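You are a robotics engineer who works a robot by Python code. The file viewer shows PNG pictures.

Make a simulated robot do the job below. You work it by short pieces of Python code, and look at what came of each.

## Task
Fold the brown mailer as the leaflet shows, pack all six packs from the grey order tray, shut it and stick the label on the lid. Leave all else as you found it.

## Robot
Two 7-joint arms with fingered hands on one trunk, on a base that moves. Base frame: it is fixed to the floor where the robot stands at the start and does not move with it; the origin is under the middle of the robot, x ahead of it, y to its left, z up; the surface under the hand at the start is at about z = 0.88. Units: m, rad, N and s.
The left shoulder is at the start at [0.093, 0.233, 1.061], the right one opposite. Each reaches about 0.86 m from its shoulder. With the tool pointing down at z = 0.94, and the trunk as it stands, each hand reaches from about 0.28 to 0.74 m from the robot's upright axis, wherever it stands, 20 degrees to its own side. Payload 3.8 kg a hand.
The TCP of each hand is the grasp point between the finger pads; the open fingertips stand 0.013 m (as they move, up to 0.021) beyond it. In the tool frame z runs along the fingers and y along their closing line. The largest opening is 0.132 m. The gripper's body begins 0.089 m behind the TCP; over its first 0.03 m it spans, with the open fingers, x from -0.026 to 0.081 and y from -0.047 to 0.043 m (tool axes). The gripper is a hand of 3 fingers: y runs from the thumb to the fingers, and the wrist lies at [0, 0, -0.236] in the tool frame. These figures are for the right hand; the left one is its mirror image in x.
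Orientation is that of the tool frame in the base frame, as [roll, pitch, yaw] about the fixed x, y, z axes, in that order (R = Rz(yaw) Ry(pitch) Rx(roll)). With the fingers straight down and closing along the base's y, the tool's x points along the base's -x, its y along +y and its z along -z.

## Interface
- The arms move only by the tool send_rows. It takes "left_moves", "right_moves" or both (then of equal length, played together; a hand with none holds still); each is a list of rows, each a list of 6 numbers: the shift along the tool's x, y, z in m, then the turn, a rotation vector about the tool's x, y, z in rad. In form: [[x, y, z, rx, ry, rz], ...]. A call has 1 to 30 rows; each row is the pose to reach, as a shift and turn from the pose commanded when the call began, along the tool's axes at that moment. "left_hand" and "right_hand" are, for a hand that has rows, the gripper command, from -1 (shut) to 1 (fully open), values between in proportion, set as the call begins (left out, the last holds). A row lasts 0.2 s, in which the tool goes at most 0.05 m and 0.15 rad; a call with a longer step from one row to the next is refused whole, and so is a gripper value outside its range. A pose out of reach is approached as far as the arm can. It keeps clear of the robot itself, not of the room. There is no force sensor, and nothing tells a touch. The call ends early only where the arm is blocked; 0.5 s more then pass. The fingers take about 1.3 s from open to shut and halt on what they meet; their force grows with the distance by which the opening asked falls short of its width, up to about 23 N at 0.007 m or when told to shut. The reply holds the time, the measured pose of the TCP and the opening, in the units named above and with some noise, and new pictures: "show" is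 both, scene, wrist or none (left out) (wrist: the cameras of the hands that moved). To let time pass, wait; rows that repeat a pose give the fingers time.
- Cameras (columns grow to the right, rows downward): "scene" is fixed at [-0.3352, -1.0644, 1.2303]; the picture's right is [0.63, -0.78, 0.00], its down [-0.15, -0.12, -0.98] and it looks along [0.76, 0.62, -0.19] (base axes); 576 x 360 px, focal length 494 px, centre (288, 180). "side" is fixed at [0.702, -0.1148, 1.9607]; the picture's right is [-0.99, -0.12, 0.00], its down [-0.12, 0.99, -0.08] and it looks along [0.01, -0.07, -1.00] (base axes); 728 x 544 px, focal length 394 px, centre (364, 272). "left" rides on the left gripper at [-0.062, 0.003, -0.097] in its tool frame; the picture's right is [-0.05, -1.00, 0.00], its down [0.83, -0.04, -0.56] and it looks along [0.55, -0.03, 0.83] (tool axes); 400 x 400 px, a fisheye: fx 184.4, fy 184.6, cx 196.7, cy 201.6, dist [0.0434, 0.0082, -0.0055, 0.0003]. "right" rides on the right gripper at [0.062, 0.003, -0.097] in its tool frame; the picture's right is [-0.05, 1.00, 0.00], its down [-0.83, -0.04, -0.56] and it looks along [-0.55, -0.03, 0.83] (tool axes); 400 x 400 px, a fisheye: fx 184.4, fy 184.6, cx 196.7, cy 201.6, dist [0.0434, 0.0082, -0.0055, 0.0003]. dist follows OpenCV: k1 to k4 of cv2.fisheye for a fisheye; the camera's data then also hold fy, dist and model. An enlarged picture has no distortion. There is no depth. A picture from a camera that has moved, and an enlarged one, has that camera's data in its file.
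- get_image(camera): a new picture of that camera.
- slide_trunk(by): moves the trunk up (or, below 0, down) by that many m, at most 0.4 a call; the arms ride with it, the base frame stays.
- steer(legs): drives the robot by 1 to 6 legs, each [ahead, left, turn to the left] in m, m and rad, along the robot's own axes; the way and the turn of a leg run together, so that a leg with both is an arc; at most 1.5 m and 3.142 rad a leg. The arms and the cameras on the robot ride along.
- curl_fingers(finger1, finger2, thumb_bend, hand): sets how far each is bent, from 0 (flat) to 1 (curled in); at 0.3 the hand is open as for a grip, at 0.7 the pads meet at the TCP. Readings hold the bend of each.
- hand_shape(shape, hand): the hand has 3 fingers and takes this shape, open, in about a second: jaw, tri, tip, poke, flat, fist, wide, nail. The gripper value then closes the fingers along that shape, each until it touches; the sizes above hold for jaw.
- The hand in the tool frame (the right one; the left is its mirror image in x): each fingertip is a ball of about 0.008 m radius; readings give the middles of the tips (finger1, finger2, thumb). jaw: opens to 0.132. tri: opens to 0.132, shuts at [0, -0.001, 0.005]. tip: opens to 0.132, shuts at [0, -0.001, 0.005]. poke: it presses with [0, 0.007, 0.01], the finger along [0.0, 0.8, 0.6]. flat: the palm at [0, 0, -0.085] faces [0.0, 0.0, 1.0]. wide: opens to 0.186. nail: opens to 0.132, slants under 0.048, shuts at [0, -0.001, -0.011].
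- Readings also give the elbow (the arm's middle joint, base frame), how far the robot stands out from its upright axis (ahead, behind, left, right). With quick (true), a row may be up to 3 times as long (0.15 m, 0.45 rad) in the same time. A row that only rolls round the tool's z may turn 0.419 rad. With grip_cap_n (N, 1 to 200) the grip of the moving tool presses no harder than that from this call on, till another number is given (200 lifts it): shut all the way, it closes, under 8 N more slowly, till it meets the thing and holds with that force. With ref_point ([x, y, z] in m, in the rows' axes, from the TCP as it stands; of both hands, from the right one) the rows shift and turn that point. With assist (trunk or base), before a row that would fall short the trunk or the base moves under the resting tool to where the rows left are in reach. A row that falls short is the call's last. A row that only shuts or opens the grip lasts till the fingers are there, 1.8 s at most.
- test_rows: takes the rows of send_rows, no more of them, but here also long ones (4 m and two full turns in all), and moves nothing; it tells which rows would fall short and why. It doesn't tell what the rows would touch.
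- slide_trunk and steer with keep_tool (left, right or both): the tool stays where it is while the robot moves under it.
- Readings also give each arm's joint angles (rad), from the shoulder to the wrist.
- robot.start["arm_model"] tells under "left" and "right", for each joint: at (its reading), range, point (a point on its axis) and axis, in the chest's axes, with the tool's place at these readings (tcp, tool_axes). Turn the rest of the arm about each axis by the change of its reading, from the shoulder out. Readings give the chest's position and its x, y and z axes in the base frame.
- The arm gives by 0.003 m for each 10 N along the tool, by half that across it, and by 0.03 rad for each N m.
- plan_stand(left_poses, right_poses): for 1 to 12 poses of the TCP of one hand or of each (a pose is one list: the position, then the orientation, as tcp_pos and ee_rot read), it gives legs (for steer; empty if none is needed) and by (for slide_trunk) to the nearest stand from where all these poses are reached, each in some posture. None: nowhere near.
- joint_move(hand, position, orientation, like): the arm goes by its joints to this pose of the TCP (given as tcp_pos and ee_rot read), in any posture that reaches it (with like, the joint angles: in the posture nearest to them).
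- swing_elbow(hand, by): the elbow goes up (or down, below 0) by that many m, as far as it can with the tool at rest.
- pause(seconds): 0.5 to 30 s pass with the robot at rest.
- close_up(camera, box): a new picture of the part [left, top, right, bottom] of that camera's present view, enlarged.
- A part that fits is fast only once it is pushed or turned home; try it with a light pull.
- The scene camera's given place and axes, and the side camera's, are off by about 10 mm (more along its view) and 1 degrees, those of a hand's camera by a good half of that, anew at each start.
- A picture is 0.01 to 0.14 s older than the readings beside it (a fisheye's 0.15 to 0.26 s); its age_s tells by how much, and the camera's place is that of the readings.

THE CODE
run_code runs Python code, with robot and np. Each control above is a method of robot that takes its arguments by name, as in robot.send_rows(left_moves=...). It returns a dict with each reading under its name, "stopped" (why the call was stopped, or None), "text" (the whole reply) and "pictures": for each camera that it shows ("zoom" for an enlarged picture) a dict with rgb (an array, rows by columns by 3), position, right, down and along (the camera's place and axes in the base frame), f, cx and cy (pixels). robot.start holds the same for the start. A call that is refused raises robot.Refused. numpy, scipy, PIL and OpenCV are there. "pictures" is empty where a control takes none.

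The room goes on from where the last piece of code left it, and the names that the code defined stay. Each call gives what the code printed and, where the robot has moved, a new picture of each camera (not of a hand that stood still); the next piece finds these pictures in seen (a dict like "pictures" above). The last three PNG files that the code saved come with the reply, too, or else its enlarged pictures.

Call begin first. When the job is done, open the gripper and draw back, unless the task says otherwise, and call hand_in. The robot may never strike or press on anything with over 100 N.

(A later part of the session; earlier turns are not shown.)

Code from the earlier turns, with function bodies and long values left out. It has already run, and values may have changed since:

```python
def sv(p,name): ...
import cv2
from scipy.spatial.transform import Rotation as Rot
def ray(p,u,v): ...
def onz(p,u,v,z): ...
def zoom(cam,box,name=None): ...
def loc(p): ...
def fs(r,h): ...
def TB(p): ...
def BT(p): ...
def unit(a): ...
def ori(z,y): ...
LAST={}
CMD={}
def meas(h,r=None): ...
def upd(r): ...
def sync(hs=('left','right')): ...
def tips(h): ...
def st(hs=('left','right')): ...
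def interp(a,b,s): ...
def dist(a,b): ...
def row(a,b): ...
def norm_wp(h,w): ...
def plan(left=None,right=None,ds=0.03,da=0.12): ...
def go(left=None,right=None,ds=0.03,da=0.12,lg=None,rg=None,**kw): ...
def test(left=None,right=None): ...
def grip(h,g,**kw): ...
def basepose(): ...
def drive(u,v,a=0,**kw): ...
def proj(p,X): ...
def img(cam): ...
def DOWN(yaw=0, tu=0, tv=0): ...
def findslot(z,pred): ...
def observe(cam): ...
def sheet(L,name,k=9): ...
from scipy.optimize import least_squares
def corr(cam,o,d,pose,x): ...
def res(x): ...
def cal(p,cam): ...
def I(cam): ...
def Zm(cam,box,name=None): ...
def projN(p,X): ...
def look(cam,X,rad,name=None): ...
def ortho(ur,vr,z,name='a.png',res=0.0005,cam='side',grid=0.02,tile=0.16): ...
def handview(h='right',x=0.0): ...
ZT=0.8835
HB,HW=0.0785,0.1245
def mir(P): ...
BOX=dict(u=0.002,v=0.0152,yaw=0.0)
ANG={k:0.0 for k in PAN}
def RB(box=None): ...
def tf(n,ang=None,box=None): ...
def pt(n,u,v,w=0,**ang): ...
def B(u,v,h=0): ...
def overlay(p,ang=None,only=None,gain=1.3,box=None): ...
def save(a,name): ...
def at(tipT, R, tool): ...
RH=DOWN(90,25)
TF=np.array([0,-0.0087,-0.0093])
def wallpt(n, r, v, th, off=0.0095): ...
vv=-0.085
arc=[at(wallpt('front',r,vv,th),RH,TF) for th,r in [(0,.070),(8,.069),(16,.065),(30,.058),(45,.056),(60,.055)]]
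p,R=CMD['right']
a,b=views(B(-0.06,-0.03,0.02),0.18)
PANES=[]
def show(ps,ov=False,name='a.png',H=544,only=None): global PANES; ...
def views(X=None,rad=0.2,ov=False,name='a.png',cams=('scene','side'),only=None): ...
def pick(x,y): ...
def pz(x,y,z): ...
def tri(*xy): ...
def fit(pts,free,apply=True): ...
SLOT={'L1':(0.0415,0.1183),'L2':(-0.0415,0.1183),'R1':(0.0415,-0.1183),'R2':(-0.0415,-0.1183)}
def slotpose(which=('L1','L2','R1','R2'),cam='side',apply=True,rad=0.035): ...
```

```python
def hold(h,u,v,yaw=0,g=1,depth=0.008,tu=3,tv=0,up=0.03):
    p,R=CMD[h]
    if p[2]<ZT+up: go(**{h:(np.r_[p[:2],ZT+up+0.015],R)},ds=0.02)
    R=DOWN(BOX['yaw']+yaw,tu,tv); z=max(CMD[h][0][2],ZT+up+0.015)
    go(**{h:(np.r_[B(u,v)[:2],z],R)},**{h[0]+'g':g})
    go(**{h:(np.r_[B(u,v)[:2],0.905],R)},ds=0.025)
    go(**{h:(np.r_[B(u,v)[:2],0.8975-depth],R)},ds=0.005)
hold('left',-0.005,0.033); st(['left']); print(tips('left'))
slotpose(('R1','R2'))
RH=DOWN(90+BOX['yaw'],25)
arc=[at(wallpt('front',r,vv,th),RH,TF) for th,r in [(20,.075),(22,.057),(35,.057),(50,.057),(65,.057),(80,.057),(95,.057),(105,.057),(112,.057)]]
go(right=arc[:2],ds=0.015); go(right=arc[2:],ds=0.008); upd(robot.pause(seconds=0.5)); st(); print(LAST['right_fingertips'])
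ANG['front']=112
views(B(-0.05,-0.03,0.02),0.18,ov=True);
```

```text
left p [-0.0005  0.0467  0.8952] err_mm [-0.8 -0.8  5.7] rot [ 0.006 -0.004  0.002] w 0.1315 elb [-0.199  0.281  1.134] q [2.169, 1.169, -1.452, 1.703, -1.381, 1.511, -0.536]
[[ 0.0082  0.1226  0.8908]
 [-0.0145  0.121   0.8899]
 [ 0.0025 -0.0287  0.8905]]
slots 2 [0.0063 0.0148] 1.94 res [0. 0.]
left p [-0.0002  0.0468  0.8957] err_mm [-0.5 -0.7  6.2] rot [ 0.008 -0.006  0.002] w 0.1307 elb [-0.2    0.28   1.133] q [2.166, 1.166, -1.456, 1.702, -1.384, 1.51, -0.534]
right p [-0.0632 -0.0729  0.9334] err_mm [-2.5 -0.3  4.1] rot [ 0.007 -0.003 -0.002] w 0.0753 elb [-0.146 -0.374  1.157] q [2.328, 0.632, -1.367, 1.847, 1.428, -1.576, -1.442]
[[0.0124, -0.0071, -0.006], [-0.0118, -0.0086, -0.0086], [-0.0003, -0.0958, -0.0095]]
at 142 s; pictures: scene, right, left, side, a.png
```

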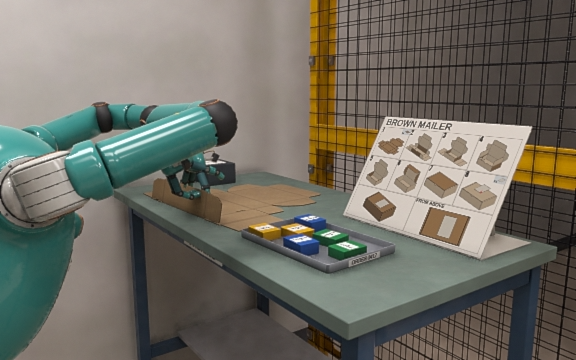

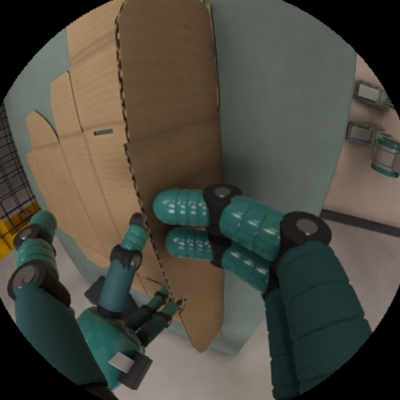

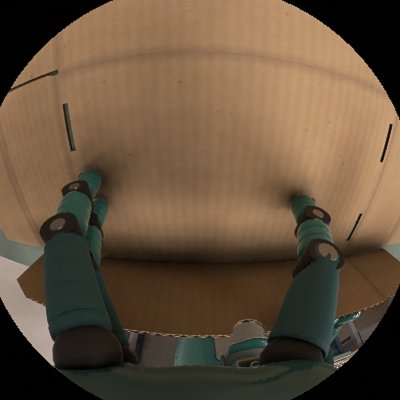

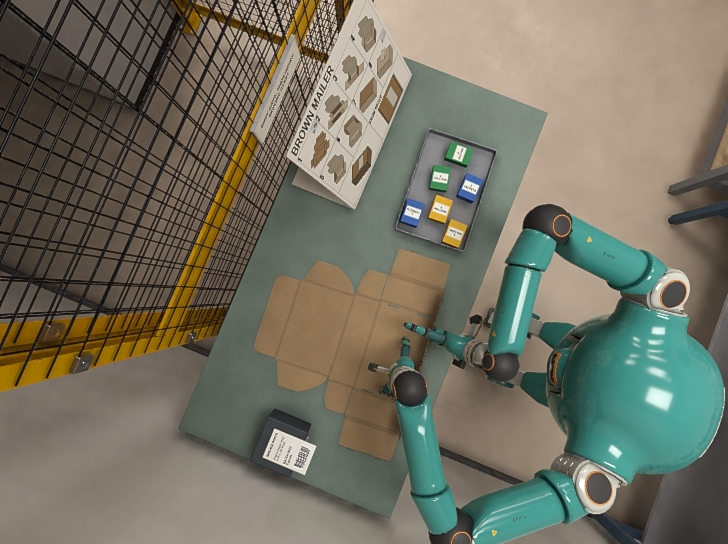

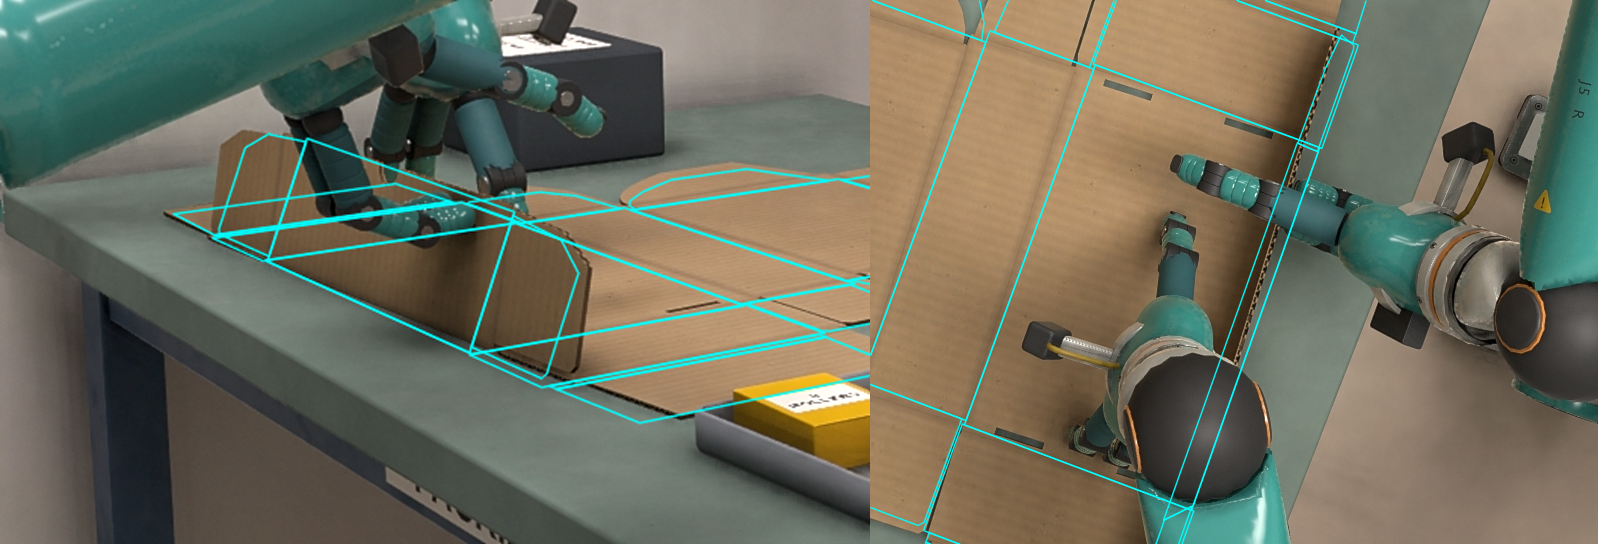

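```python
fit([('base',.0415,-.1183,1128,90),('base',.0415,.1183,1018,438),('base',HB,-.1215,1076,64),('earFR',-HB-.055,-.195,590,265),('earFL',-HB-.055,.195,220,145),('front',-.1505,-.1215,1302,143)],['u','v','yaw','front'])
p,R=CMD['right']; go(right=[(p+[-0.015,0,0.006],R),(p+[-0.035,0,0.005],R),(p+[-0.065,0,0.005],R)],ds=0.01); upd(robot.pause(seconds=1)); st()
slotpose(('R1','L1'))
views(B(-0.05,-0.03,0.02),0.18);
```

```text
{'u': 0.0122, 'v': 0.015, 'yaw': 4.6221, 'front': 99.7472} res [0.7 0.7 2.8 0.8 1.8 2.2]
left p [-0.0003  0.0469  0.8958] err_mm [-0.6 -0.6  6.3] rot [ 0.008 -0.005  0.002] w 0.1318 elb [-0.199  0.279  1.135] q [2.166, 1.166, -1.454, 1.702, -1.382, 1.51, -0.534]
right p [-0.1255 -0.0728  0.9335] err_mm [ 0.2 -0.1 -0.8] rot [ 0.006 -0.    -0.002] w 0.0735 elb [-0.15  -0.362  1.162] q [2.356, 0.606, -1.328, 2.016, 1.475, -1.639, -1.246]
slots 2 [0.0119 0.0149] 4.56 res [0. 0.]
at 145 s; pictures: scene, right, side, a.png
```

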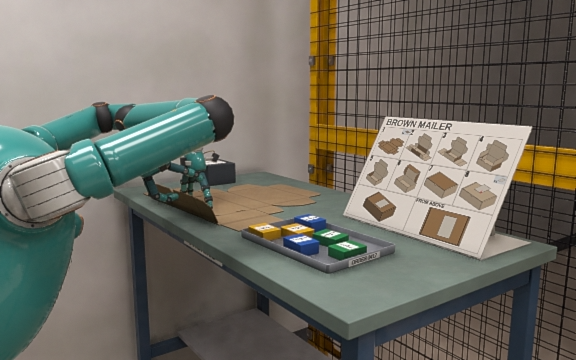

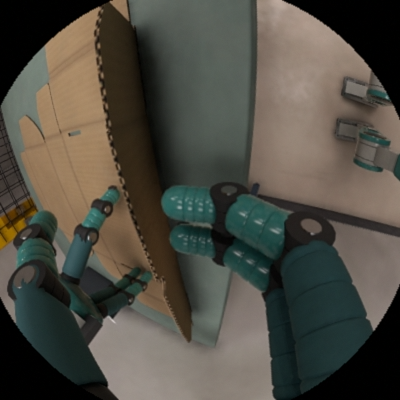

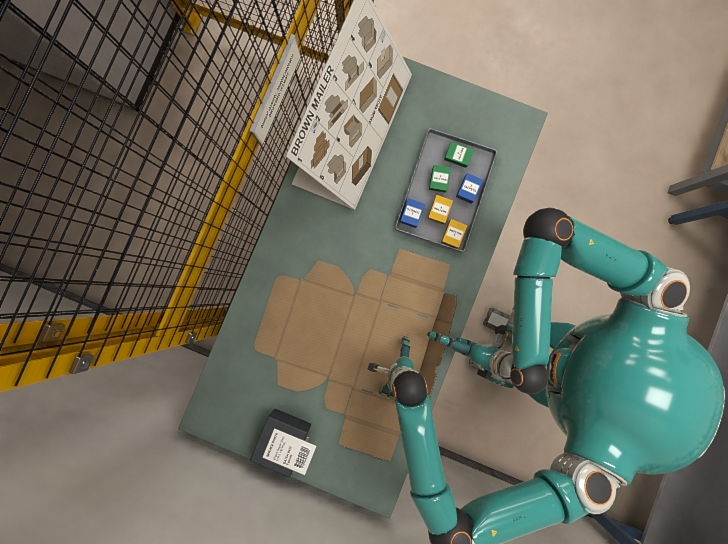

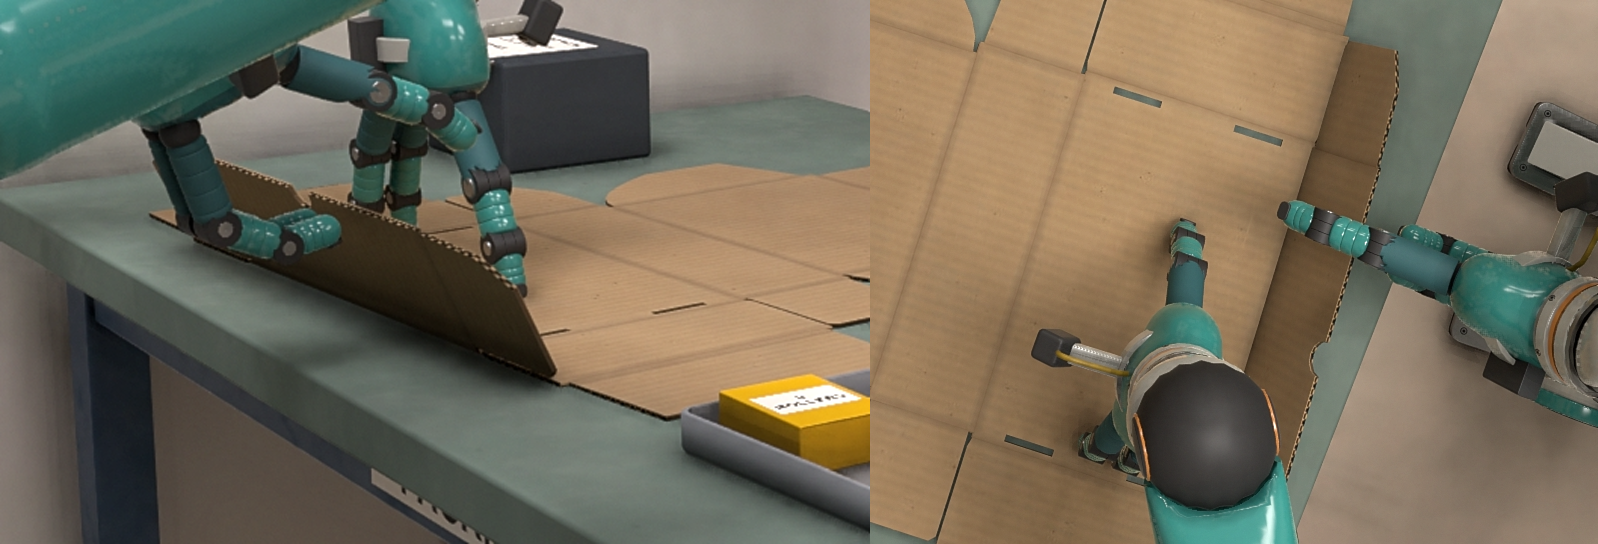

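```python
fit([('earFR',-HB-.055,-.195,515,287),('earFR',-HB-.055,-.195,1396,50),('front',-.1505,-.1215,1381,160)],['front'])
```

```text
{'front': 65.4394} res [0.5 0.7 5.3]
at 145 s; pictures: none, as the robot has not moved
```

```python
p,R=CMD['right']; go(right=(p+[-0.02,0,0.07],R))
upd(robot.curl_fingers(finger1=0.3,finger2=0.3,hand='right')); upd(robot.hand_shape(shape='jaw',hand='right')); grip('right',-1)
p,R=CMD['left']; go(left=(p+[0,0,-0.003],R))
RP=DOWN(BOX['yaw'],35); T2=np.array([-0.0123,0.003,0.0045])
vv=0.0
go(right=at(wallpt('front',0.06,vv,55,0.012)+[0,0,0.05],RP,T2)); go(right=at(wallpt('front',0.06,vv-0.025,58,0.012),RP,T2),ds=0.015)
vv=-0.025
go(right=[at(wallpt('front',r,vv,th),RP,T2) for th,r in [(70,.06),(85,.06),(102,.059)]],ds=0.008); upd(robot.pause(seconds=1)); st(); print(LAST['right_fingertips'])
pa=look('scene',B(-0.05,-0.03,0.02),0.15); 
upd(robot.pause(seconds=15)); st()
go(right=[at(wallpt('front',r,vv,th),RP,T2) for th,r in [(85,.06),(70,.06),(50,.065)]],ds=0.01); upd(robot.pause(seconds=1))
slotpose(('R1','L1','R2'))
pb=look('scene',B(-0.05,-0.03,0.02),0.15); show([pa,pb],ov=True,only=['front','earFR','earFL','base'])
```

```text
left p [-0.0005  0.0462  0.8944] err_mm [-0.8 -1.3  7.9] rot [ 0.007 -0.004 -0.002] w 0.1311 elb [-0.199  0.282  1.135] q [2.159, 1.162, -1.457, 1.7, -1.386, 1.504, -0.536]
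right p [-0.0746 -0.0178  0.9432] err_mm [-0.8  2.2  1.7] rot [ 0.002 -0.001 -0.001] w 0.0 elb [-0.155 -0.312  1.166] q [2.388, 0.45, -1.4, 1.803, 1.288, -1.627, 0.223]
[[0.012, -0.0001, 0.0042], [-0.0126, -0.0007, 0.0031], [0.0002, -0.0027, 0.0021]]
left p [-0.0006  0.0465  0.8944] err_mm [-0.9 -1.   7.9] rot [ 0.007 -0.004 -0.002] w 0.1315 elb [-0.197  0.278  1.135] q [2.159, 1.164, -1.457, 1.7, -1.386, 1.506, -0.538]
right p [-0.0747 -0.0179  0.9431] err_mm [-0.9  2.1  1.6] rot [ 0.002 -0.001 -0.001] w 0.0 elb [-0.155 -0.312  1.166] q [2.388, 0.452, -1.4, 1.805, 1.288, -1.627, 0.225]
slots 3 [0.0119 0.015 ] 4.56 res [0. 0. 0.]
at 181 s; pictures: scene, right, side, a.png
```

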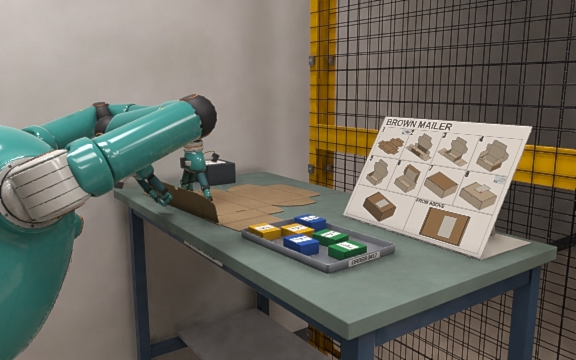

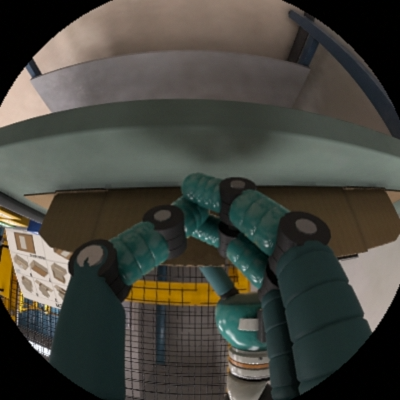

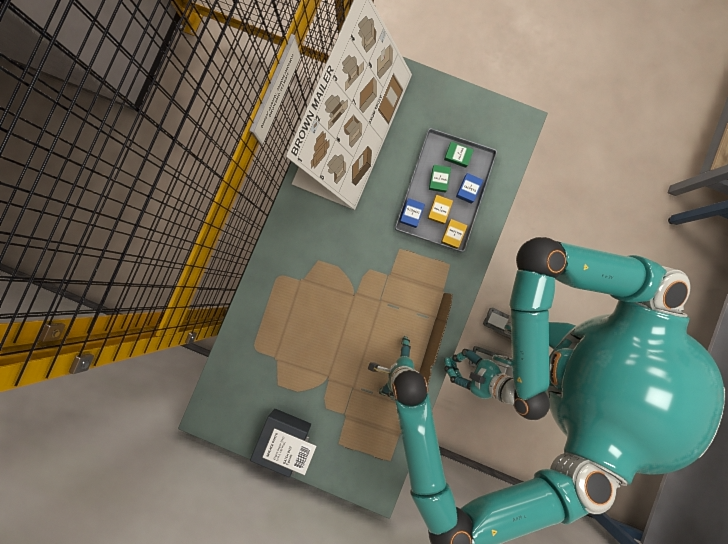

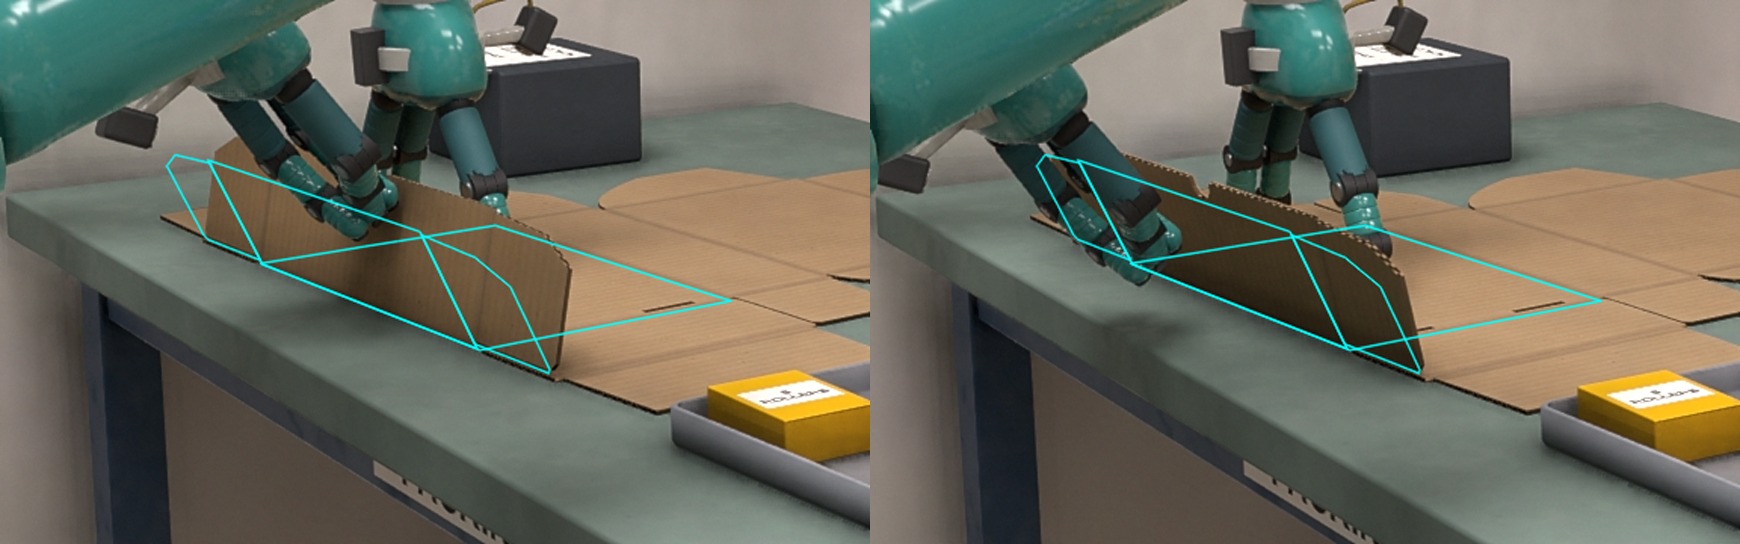

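```python
fit([('earFR',-HB-.055,-.195,570,268)],['front'],apply=False)
fit([('earFR',-HB-.055,-.195,1400,277)],['front'])
upd(robot.pause(seconds=20))
pc=look('scene',B(-0.05,-0.03,0.02),0.15); show([pb,pc],ov=True,only=['front','earFR','earFL','base'])
```

```text
{'front': 101.2778} res [0.1]
{'front': 77.2152} res [0.7]
at 201 s; pictures: scene, side, a.png
```

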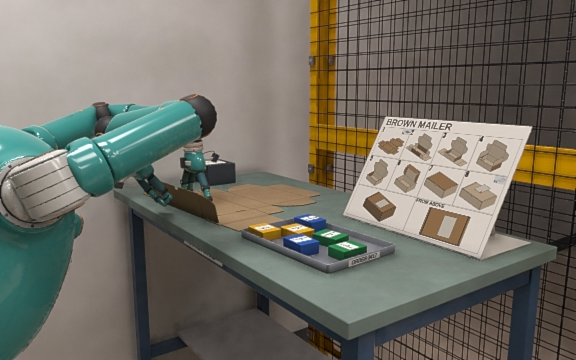

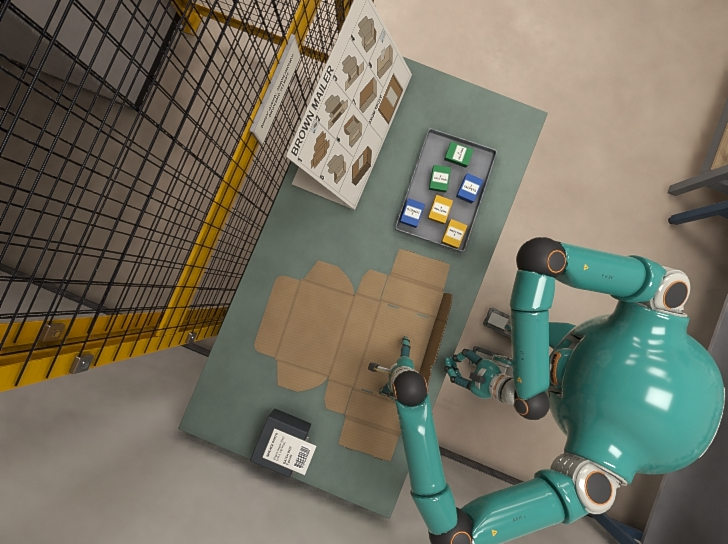

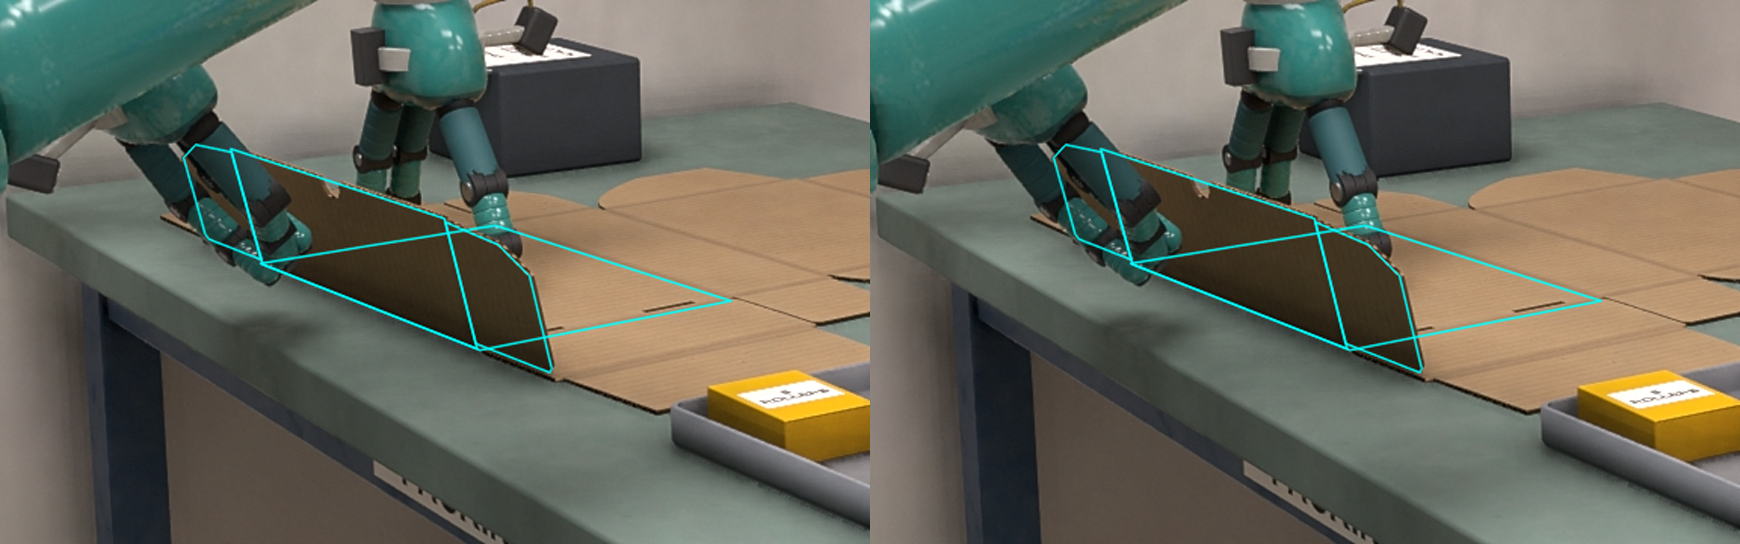

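```python
go(right=[at(wallpt('front',r,vv,th),RP,T2) for th,r in [(70,.06),(85,.06),(100,.059),(110,.057),(117,.055)]],ds=0.008); upd(robot.pause(seconds=1)); st()
pa=look('scene',B(-0.05,-0.03,0.02),0.15); 
upd(robot.pause(seconds=20))
go(right=[at(wallpt('front',r,vv,th),RP,T2) for th,r in [(100,.058),(85,.06),(60,.065)]],ds=0.01); upd(robot.pause(seconds=1))
slotpose(('R1','L1'))
ANG['front']=90
pb=look('scene',B(-0.05,-0.03,0.02),0.15); show([pa,pb],ov=True,only=['front','earFR','earFL','base'])
```

```text
left p [-0.0006  0.0463  0.8944] err_mm [-0.9 -1.2  7.9] rot [ 0.004 -0.004 -0.001] w 0.1314 elb [-0.197  0.282  1.135] q [2.164, 1.166, -1.454, 1.702, -1.382, 1.51, -0.536]
right p [-0.0613 -0.0185  0.9363] err_mm [-0.9  0.4  1.2] rot [ 0.003 -0.002  0.002] w 0.0 elb [-0.154 -0.313  1.158] q [2.381, 0.457, -1.412, 1.777, 1.272, -1.606, 0.194]
slots 2 [0.0119 0.0149] 4.59 res [0. 0.]
at 227 s; pictures: scene, right, side, a.png
```

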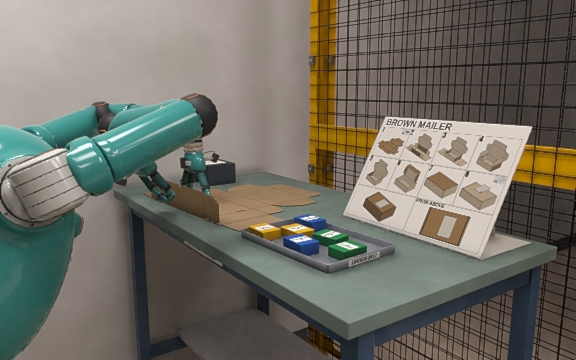

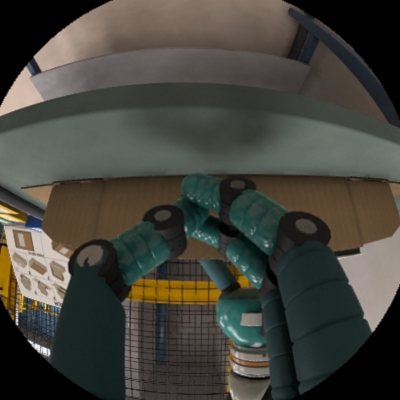

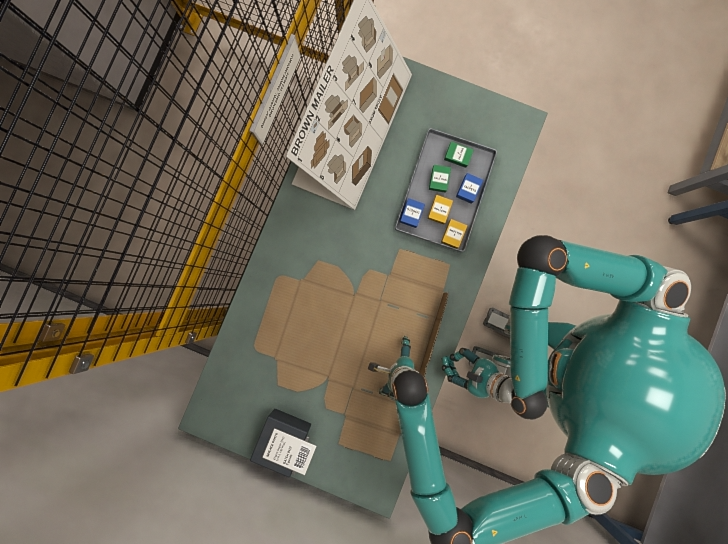

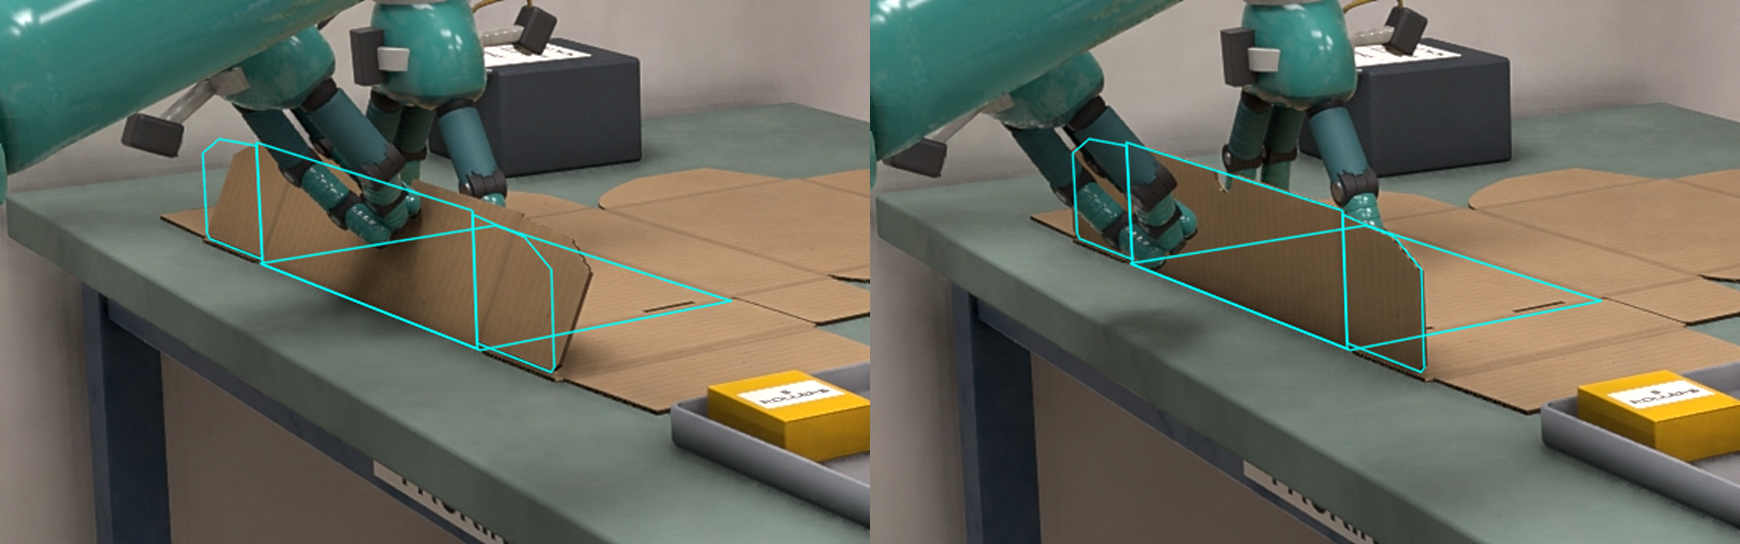

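```python
p,R=CMD['right']; go(right=[(p+[-0.01,0,0.09],R),([-0.08,-0.25,1.04],DOWN(0,15))])
p,R=CMD['left']; go(left=(p+[0,0,0.004],R))
def drag(h,du,dv,dyaw,ds=0.008):
    p,R=CMD[h]; c0=np.array([BOX['u'],BOX['v'],0]); W=[]
    n=max(1,int(abs(dyaw)/5))
    for s in np.linspace(0,1,n+1)[1:]:
        Q=Rot.from_euler('z',dyaw*s,degrees=True).as_matrix(); W.append((c0+Q@(p-c0)+np.array([du,dv,0])*s,Q@R))
    ok=go(**{h:W},ds=ds,da=0.06); BOX['u']+=du; BOX['v']+=dv; BOX['yaw']+=dyaw; return ok
drag('left',-0.047,-0.003,-4.6); upd(robot.pause(seconds=0.5)); st()
slotpose(('R1','L1','R2'))
views(B(0.05,0,0.02),0.25,ov=True);
```

```text
left p [-0.0425  0.0439  0.897 ] err_mm [ 1.5 -1.5  6.5] rot [ 0.004 -0.004  0.002] w 0.1309 elb [-0.212  0.297  1.138] q [2.162, 1.241, -1.426, 1.888, -1.375, 1.506, -0.499]
right p [-0.0807 -0.2487  1.0382] err_mm [-0.7  1.3 -1.8] rot [0.003 0.004 0.002] w 0.0 elb [-0.198 -0.528  1.174] q [2.295, 1.141, -1.077, 1.962, 1.798, -1.799, -0.187]
slots 3 [-0.0225  0.0129] 1.93 res [0.1 0.  0.1]
at 233 s; pictures: scene, right, left, side, a.png
```

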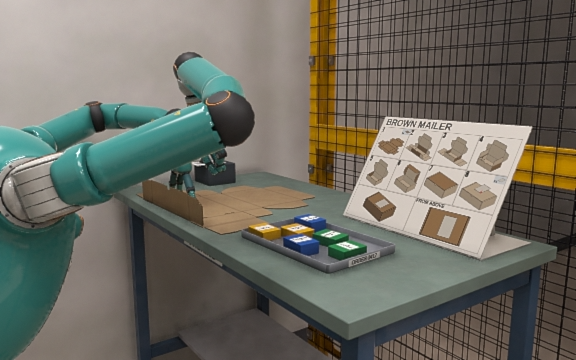

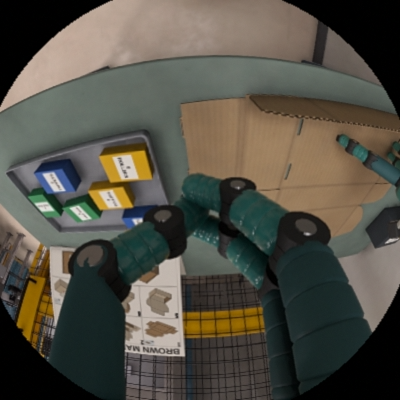

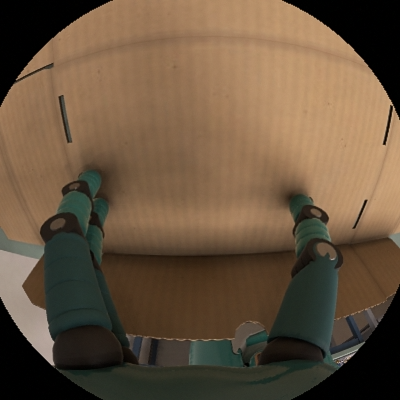

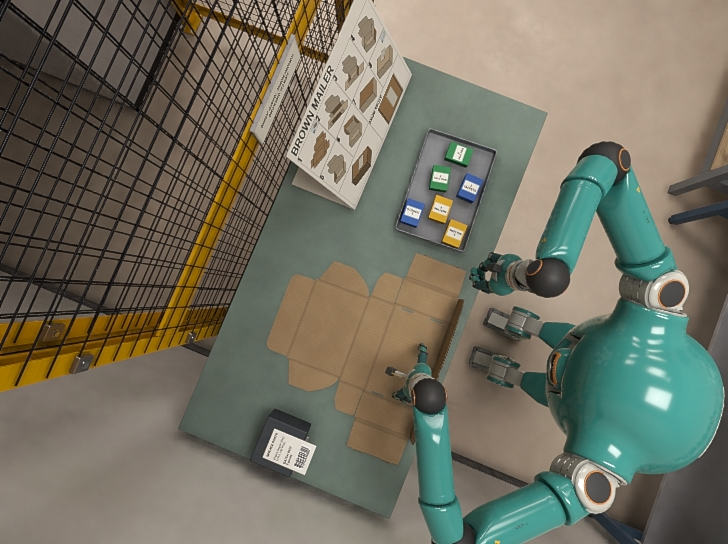

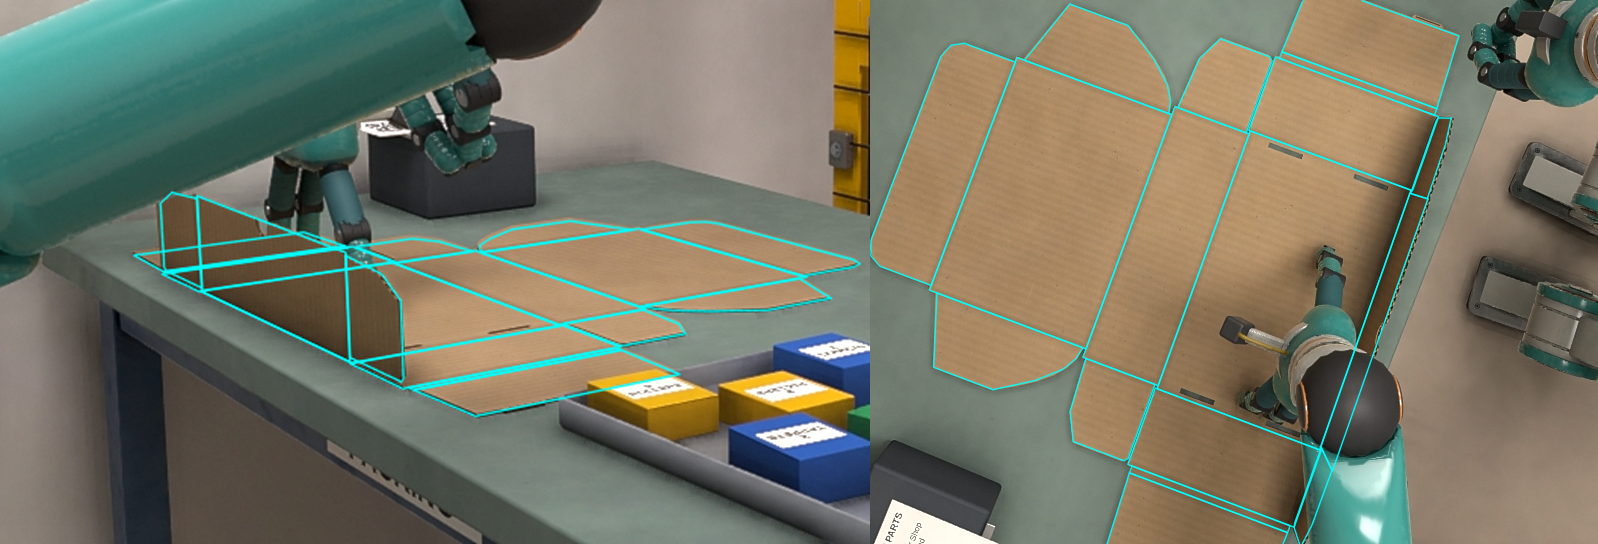

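```python
p,R=CMD['left']; go(left=(np.r_[p[:2],0.99],R),right=([-0.03,-0.33,1.04],DOWN(0,10)),rg=1); go(left=([-0.02,-0.07,1.0],DOWN(0,10)))
drive(-0.53,-0.13,np.radians(12)); sync(); st()
upd(robot.hand_shape(shape='nail',hand='right')); grip('right',-0.3); fs(LAST,'right')
upd(robot.curl_fingers(finger1=0.3,finger2=0.3,hand='right')); upd(robot.pause(seconds=1)); fs(LAST,'right')
TN=np.array([0,-0.032,-0.0115])
def Rax(ax,deg): return Rot.from_rotvec(unit(ax)*np.radians(deg)).as_matrix()
E=np.array([0.1805,-0.155]); nE=np.array([-0.6,-0.8])
RN=RB()@Rax([0.8,-0.6,0],7)@DOWN(-37)
print(RN[:,2],RN[:,1])
test(right=[at(B(*(E+nE*0.016),0.06),RN,TN),at(B(*(E+nE*0.016),0.009),RN,TN)]);
```

```text
base [-0.5289 -0.1284  0.2113] None
left p [-0.0243  0.0382  1.0004] err_mm [0. 0. 0.] rot [0. 0. 0.] w 0.1314 elb [-0.232  0.274  1.187] q [2.395, 0.939, -1.37, 1.651, -1.333, 1.63, -0.33]
right p [ 0.0161 -0.219   1.0387] err_mm [0. 0. 0.] rot [0. 0. 0.] w 0.1319 elb [-0.122 -0.486  1.159] q [2.225, 1.271, -1.093, 1.766, 1.798, -1.834, -0.518]
right [0.6, 0.6, 0.42] [[0.012, 0.0303, -0.011], [-0.0118, 0.0315, -0.0101], [-0.0001, -0.0322, -0.0116]] 0.0475 None
right [0.41, 0.41, 0.42] [[0.0118, 0.0546, 0.0061], [-0.0119, 0.0556, 0.0076], [-0.0006, -0.0323, -0.0109]] 0.075 None
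[ 0.0698  0.0999 -0.9925] [0.5704 0.8123 0.1219]
every row is in reach
right fingertips at the last pose, as now bent (base frame): [[0.761, -0.105, 0.886], [0.777, -0.123, 0.885], [0.7, -0.17, 0.892]]
at 243 s; pictures: scene, right, left, side
```

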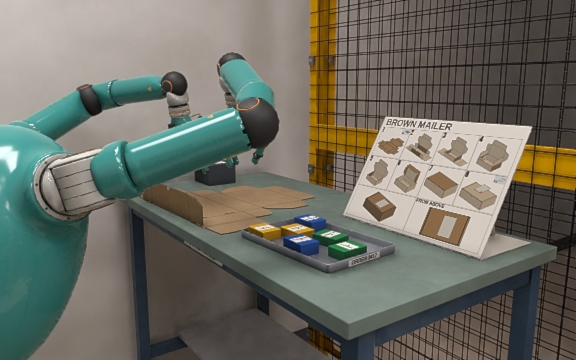

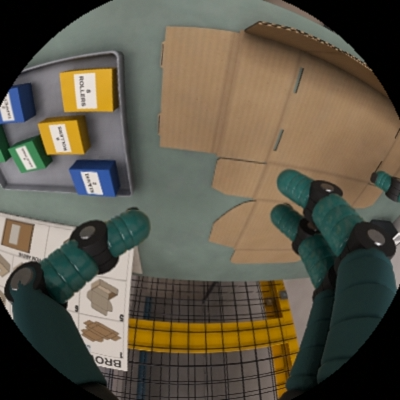

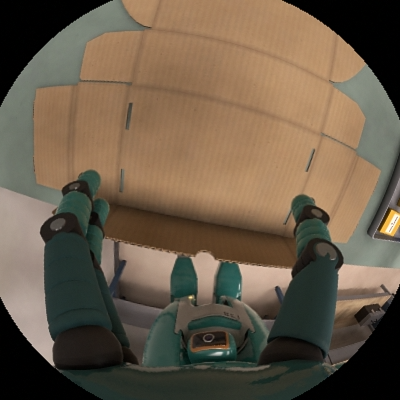

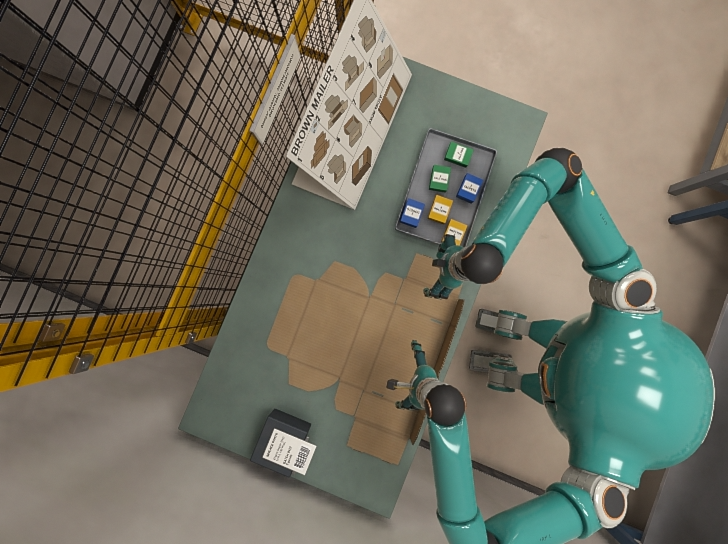

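```python
upd(robot.curl_fingers(finger1=1.0,finger2=1.0,hand='right')); upd(robot.pause(seconds=1.5)); fs(LAST,'right')
hold('left',-0.012,-0.025,g=1,depth=0.009,tu=8); st(['left']); print(tips('left'))
slotpose(('R1','L1','R2','L2'))
RN=RB()@Rax([0.8,-0.6,0],7)@DOWN(-37); TN=np.array(LAST['right_fingertips'][2])
go(right=at(B(*(E+nE*0.016),0.12),RN,TN)); go(right=at(B(*(E+nE*0.016),0.02),RN,TN),ds=0.02)
for h in [0.012,0.009,0.007]:
    go(right=at(B(*(E+nE*0.016),h),RN,TN)); upd(robot.pause(seconds=0.5)); print(h,tips('right')[2],LAST['right_fingertips'][2],meas('right')[0]-CMD['right'][0])
st()
views(B(*E,0.01),0.06,cams=('scene','right'));
```

```text
right [0.95, 0.95, 0.42] [[0.0121, -0.0236, -0.0348], [-0.0117, -0.0233, -0.0353], [0.0, -0.0314, -0.0122]] 0.0131 None
left p [-0.0337 -0.0122  0.8957] err_mm [0.  0.3 7.2] rot [ 0.009 -0.002  0.003] w 0.1314 elb [-0.202  0.251  1.138] q [2.269, 0.819, -1.436, 1.735, -1.447, 1.47, -0.332]
[[-0.0244  0.0621  0.8921]
 [-0.0475  0.0632  0.8891]
 [-0.0307 -0.087   0.8915]]
slots 4 [-0.023  0.013] 1.94 res [0.  0.1 0.  0.1]
0.012 [ 0.1531 -0.1493  0.8952] [0.0, -0.0314, -0.0122] [-0.0004 -0.0003 -0.0003]
0.009 [ 0.1544 -0.1483  0.8933] [0.0, -0.0314, -0.0122] [0.0009 0.0007 0.0008]
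0.007 [ 0.1527 -0.1489  0.8909] [0.0, -0.0314, -0.0122] [-0.0008  0.0001  0.0004]
left p [-0.0335 -0.0112  0.8949] err_mm [0.1 1.3 6.4] rot [ 0.015 -0.001  0.008] w 0.1315 elb [-0.201  0.252  1.141] q [2.264, 0.817, -1.44, 1.733, -1.449, 1.468, -0.333]
right p [ 0.1714 -0.1221  0.8826] err_mm [-0.8  0.1  0.4] rot [-0.    -0.001  0.003] w 0.0213 elb [-0.07  -0.343  1.081] q [2.061, 0.761, -1.232, 0.915, 1.599, -1.569, -0.14]
at 257 s; pictures: scene, right, left, side, a.png
```

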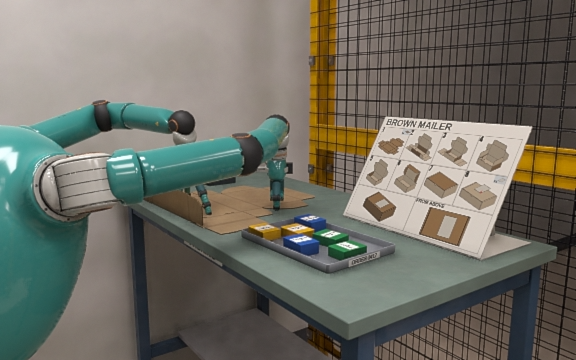

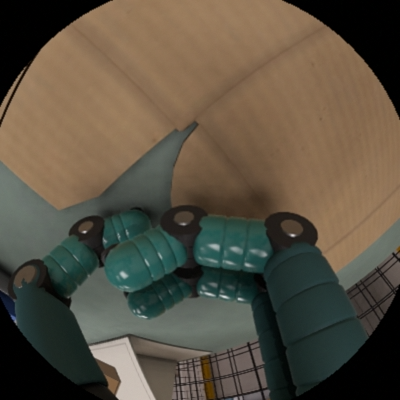

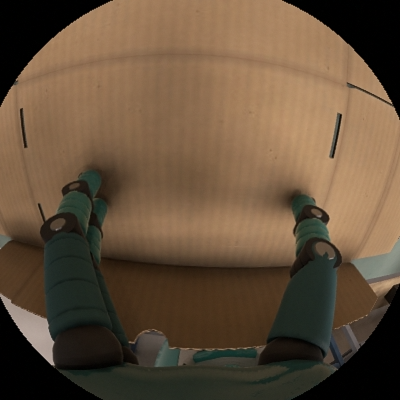

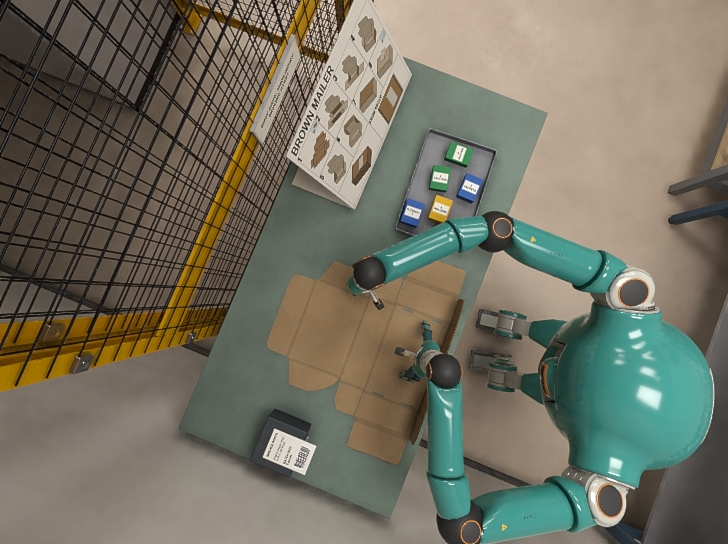

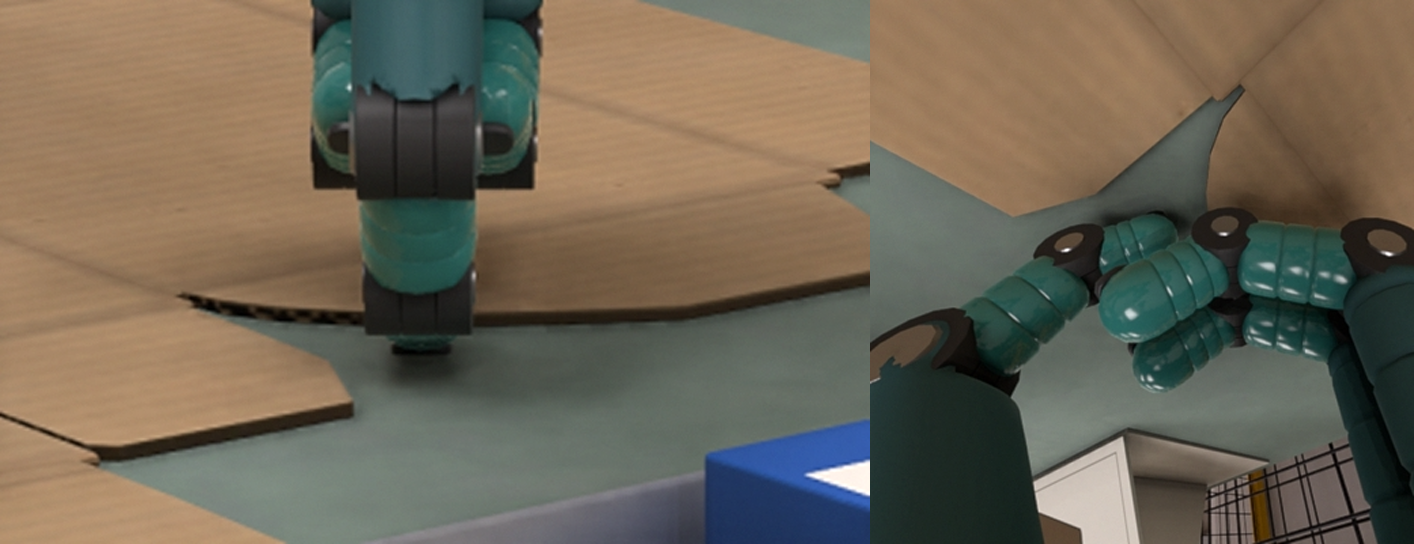

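```python
for h in [0.005,0.003]:
    go(right=at(B(*(E+nE*0.016),h),RN,TN)); upd(robot.pause(seconds=0.5)); print(h,tips('right')[2],LAST['right_fingertips'][2],meas('right')[0]-CMD['right'][0])
pa=look('scene',B(*E,0.01),0.04)
for d in [0.008,0.004,0.0,-0.004]:
    go(right=at(B(*(E+nE*d),0.003),RN,TN),ds=0.004); upd(robot.pause(seconds=0.5)); print(d,tips('right')[2],LAST['right_fingertips'][2],meas('right')[0]-CMD['right'][0])
show([pa,look('scene',B(*E,0.01),0.04)]); slotpose(('R1','R2'),apply=False);
```

```text
0.005 [ 0.1535 -0.1496  0.8896] [0.0, -0.0314, -0.0122] [ 0.0001 -0.0007  0.0011]
0.003 [ 0.1534 -0.1495  0.8896] [0.0001, -0.0317, -0.0123] [ 0.0002 -0.0004  0.003 ]
0.008 [ 0.1574 -0.143   0.8881] [0.0001, -0.0317, -0.0123] [-0.0004 -0.0004  0.0015]
0.004 [ 0.159  -0.1402  0.8892] [0.0001, -0.0317, -0.0123] [-0.0011 -0.0008  0.0026]
0.0 [ 0.163  -0.1365  0.8891] [0.0001, -0.0317, -0.0123] [ 0.0005 -0.0004  0.0024]
-0.004 [ 0.1623 -0.1373  0.8882] [0.0004, -0.034, -0.0116] [-0.0009 -0.0029  0.0024]
slots 2 [-0.0228  0.0131] 2.03 res [0. 0.]
at 263 s; pictures: scene, right, side, a.png
```

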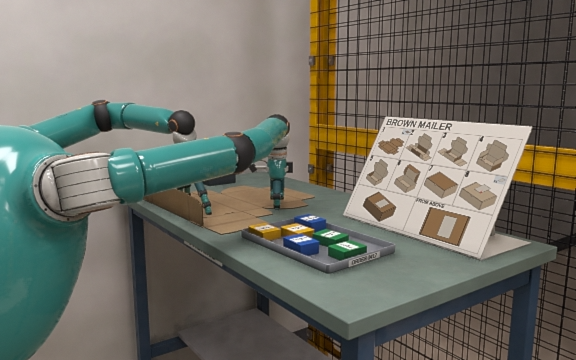

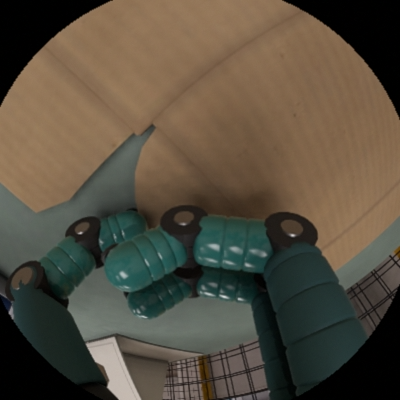

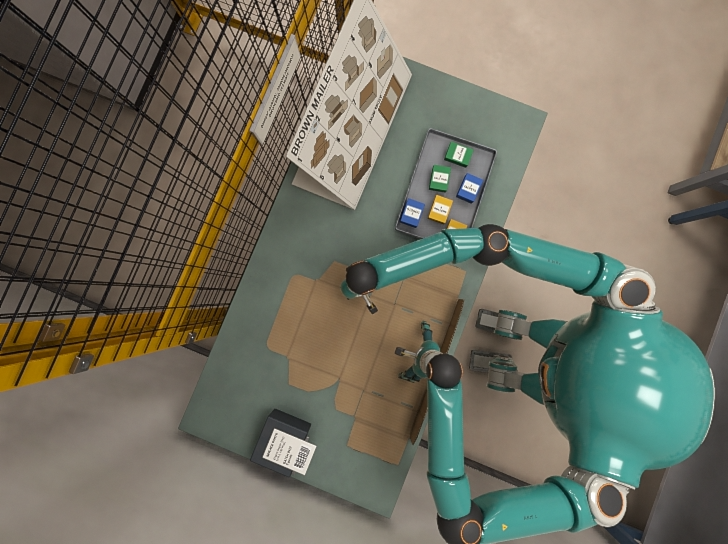

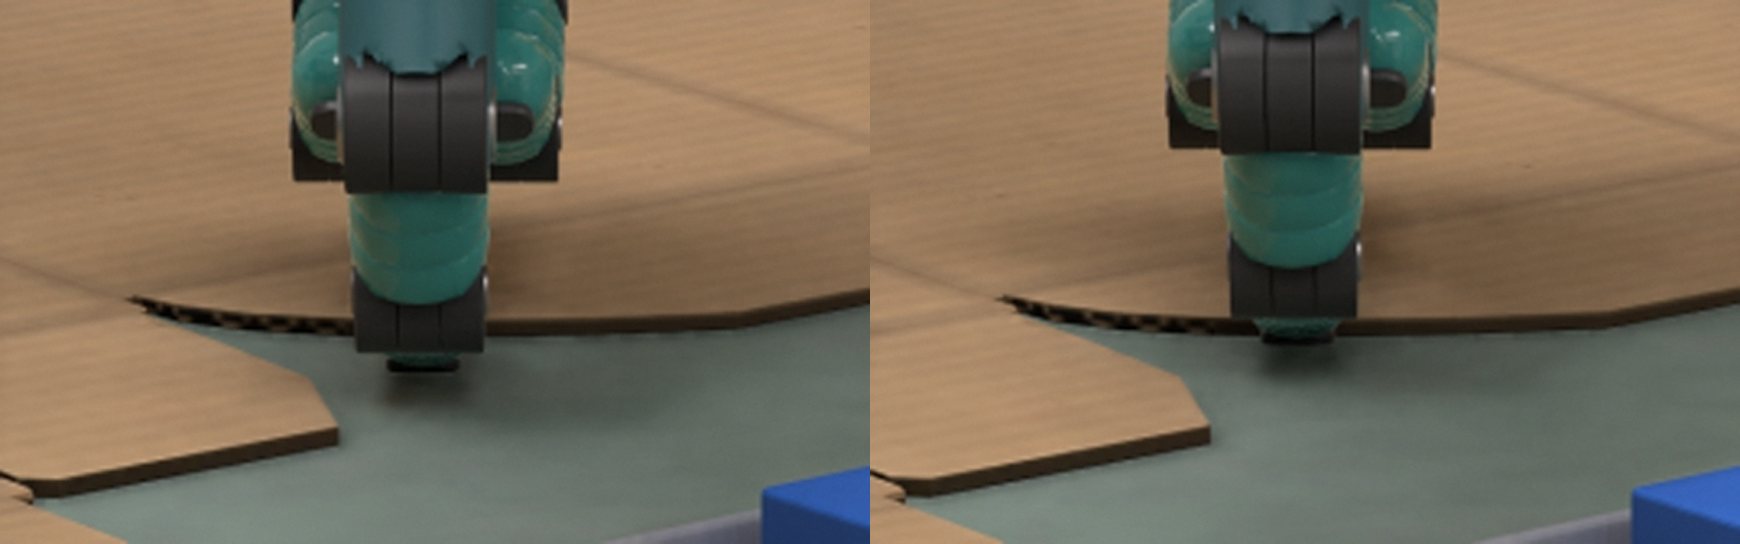

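```python
go(right=[at(B(*(E-nE*0.003),0.007),RN,TN),at(B(*(E-nE*0.003),0.012),RN,TN),at(B(*(E-nE*0.004),0.024),RN,TN)],ds=0.004); upd(robot.pause(seconds=0.5)); print(tips('right')[2],LAST['right_fingertips'][2],meas('right')[0]-CMD['right'][0])
views(B(*E,0.01),0.08,cams=('scene','right'));
```

```text
[ 0.1646 -0.1338  0.9067] [-0.0001, -0.0324, -0.0119] [ 0.0001 -0.0004 -0.0003]
at 265 s; pictures: scene, right, side, a.png
```

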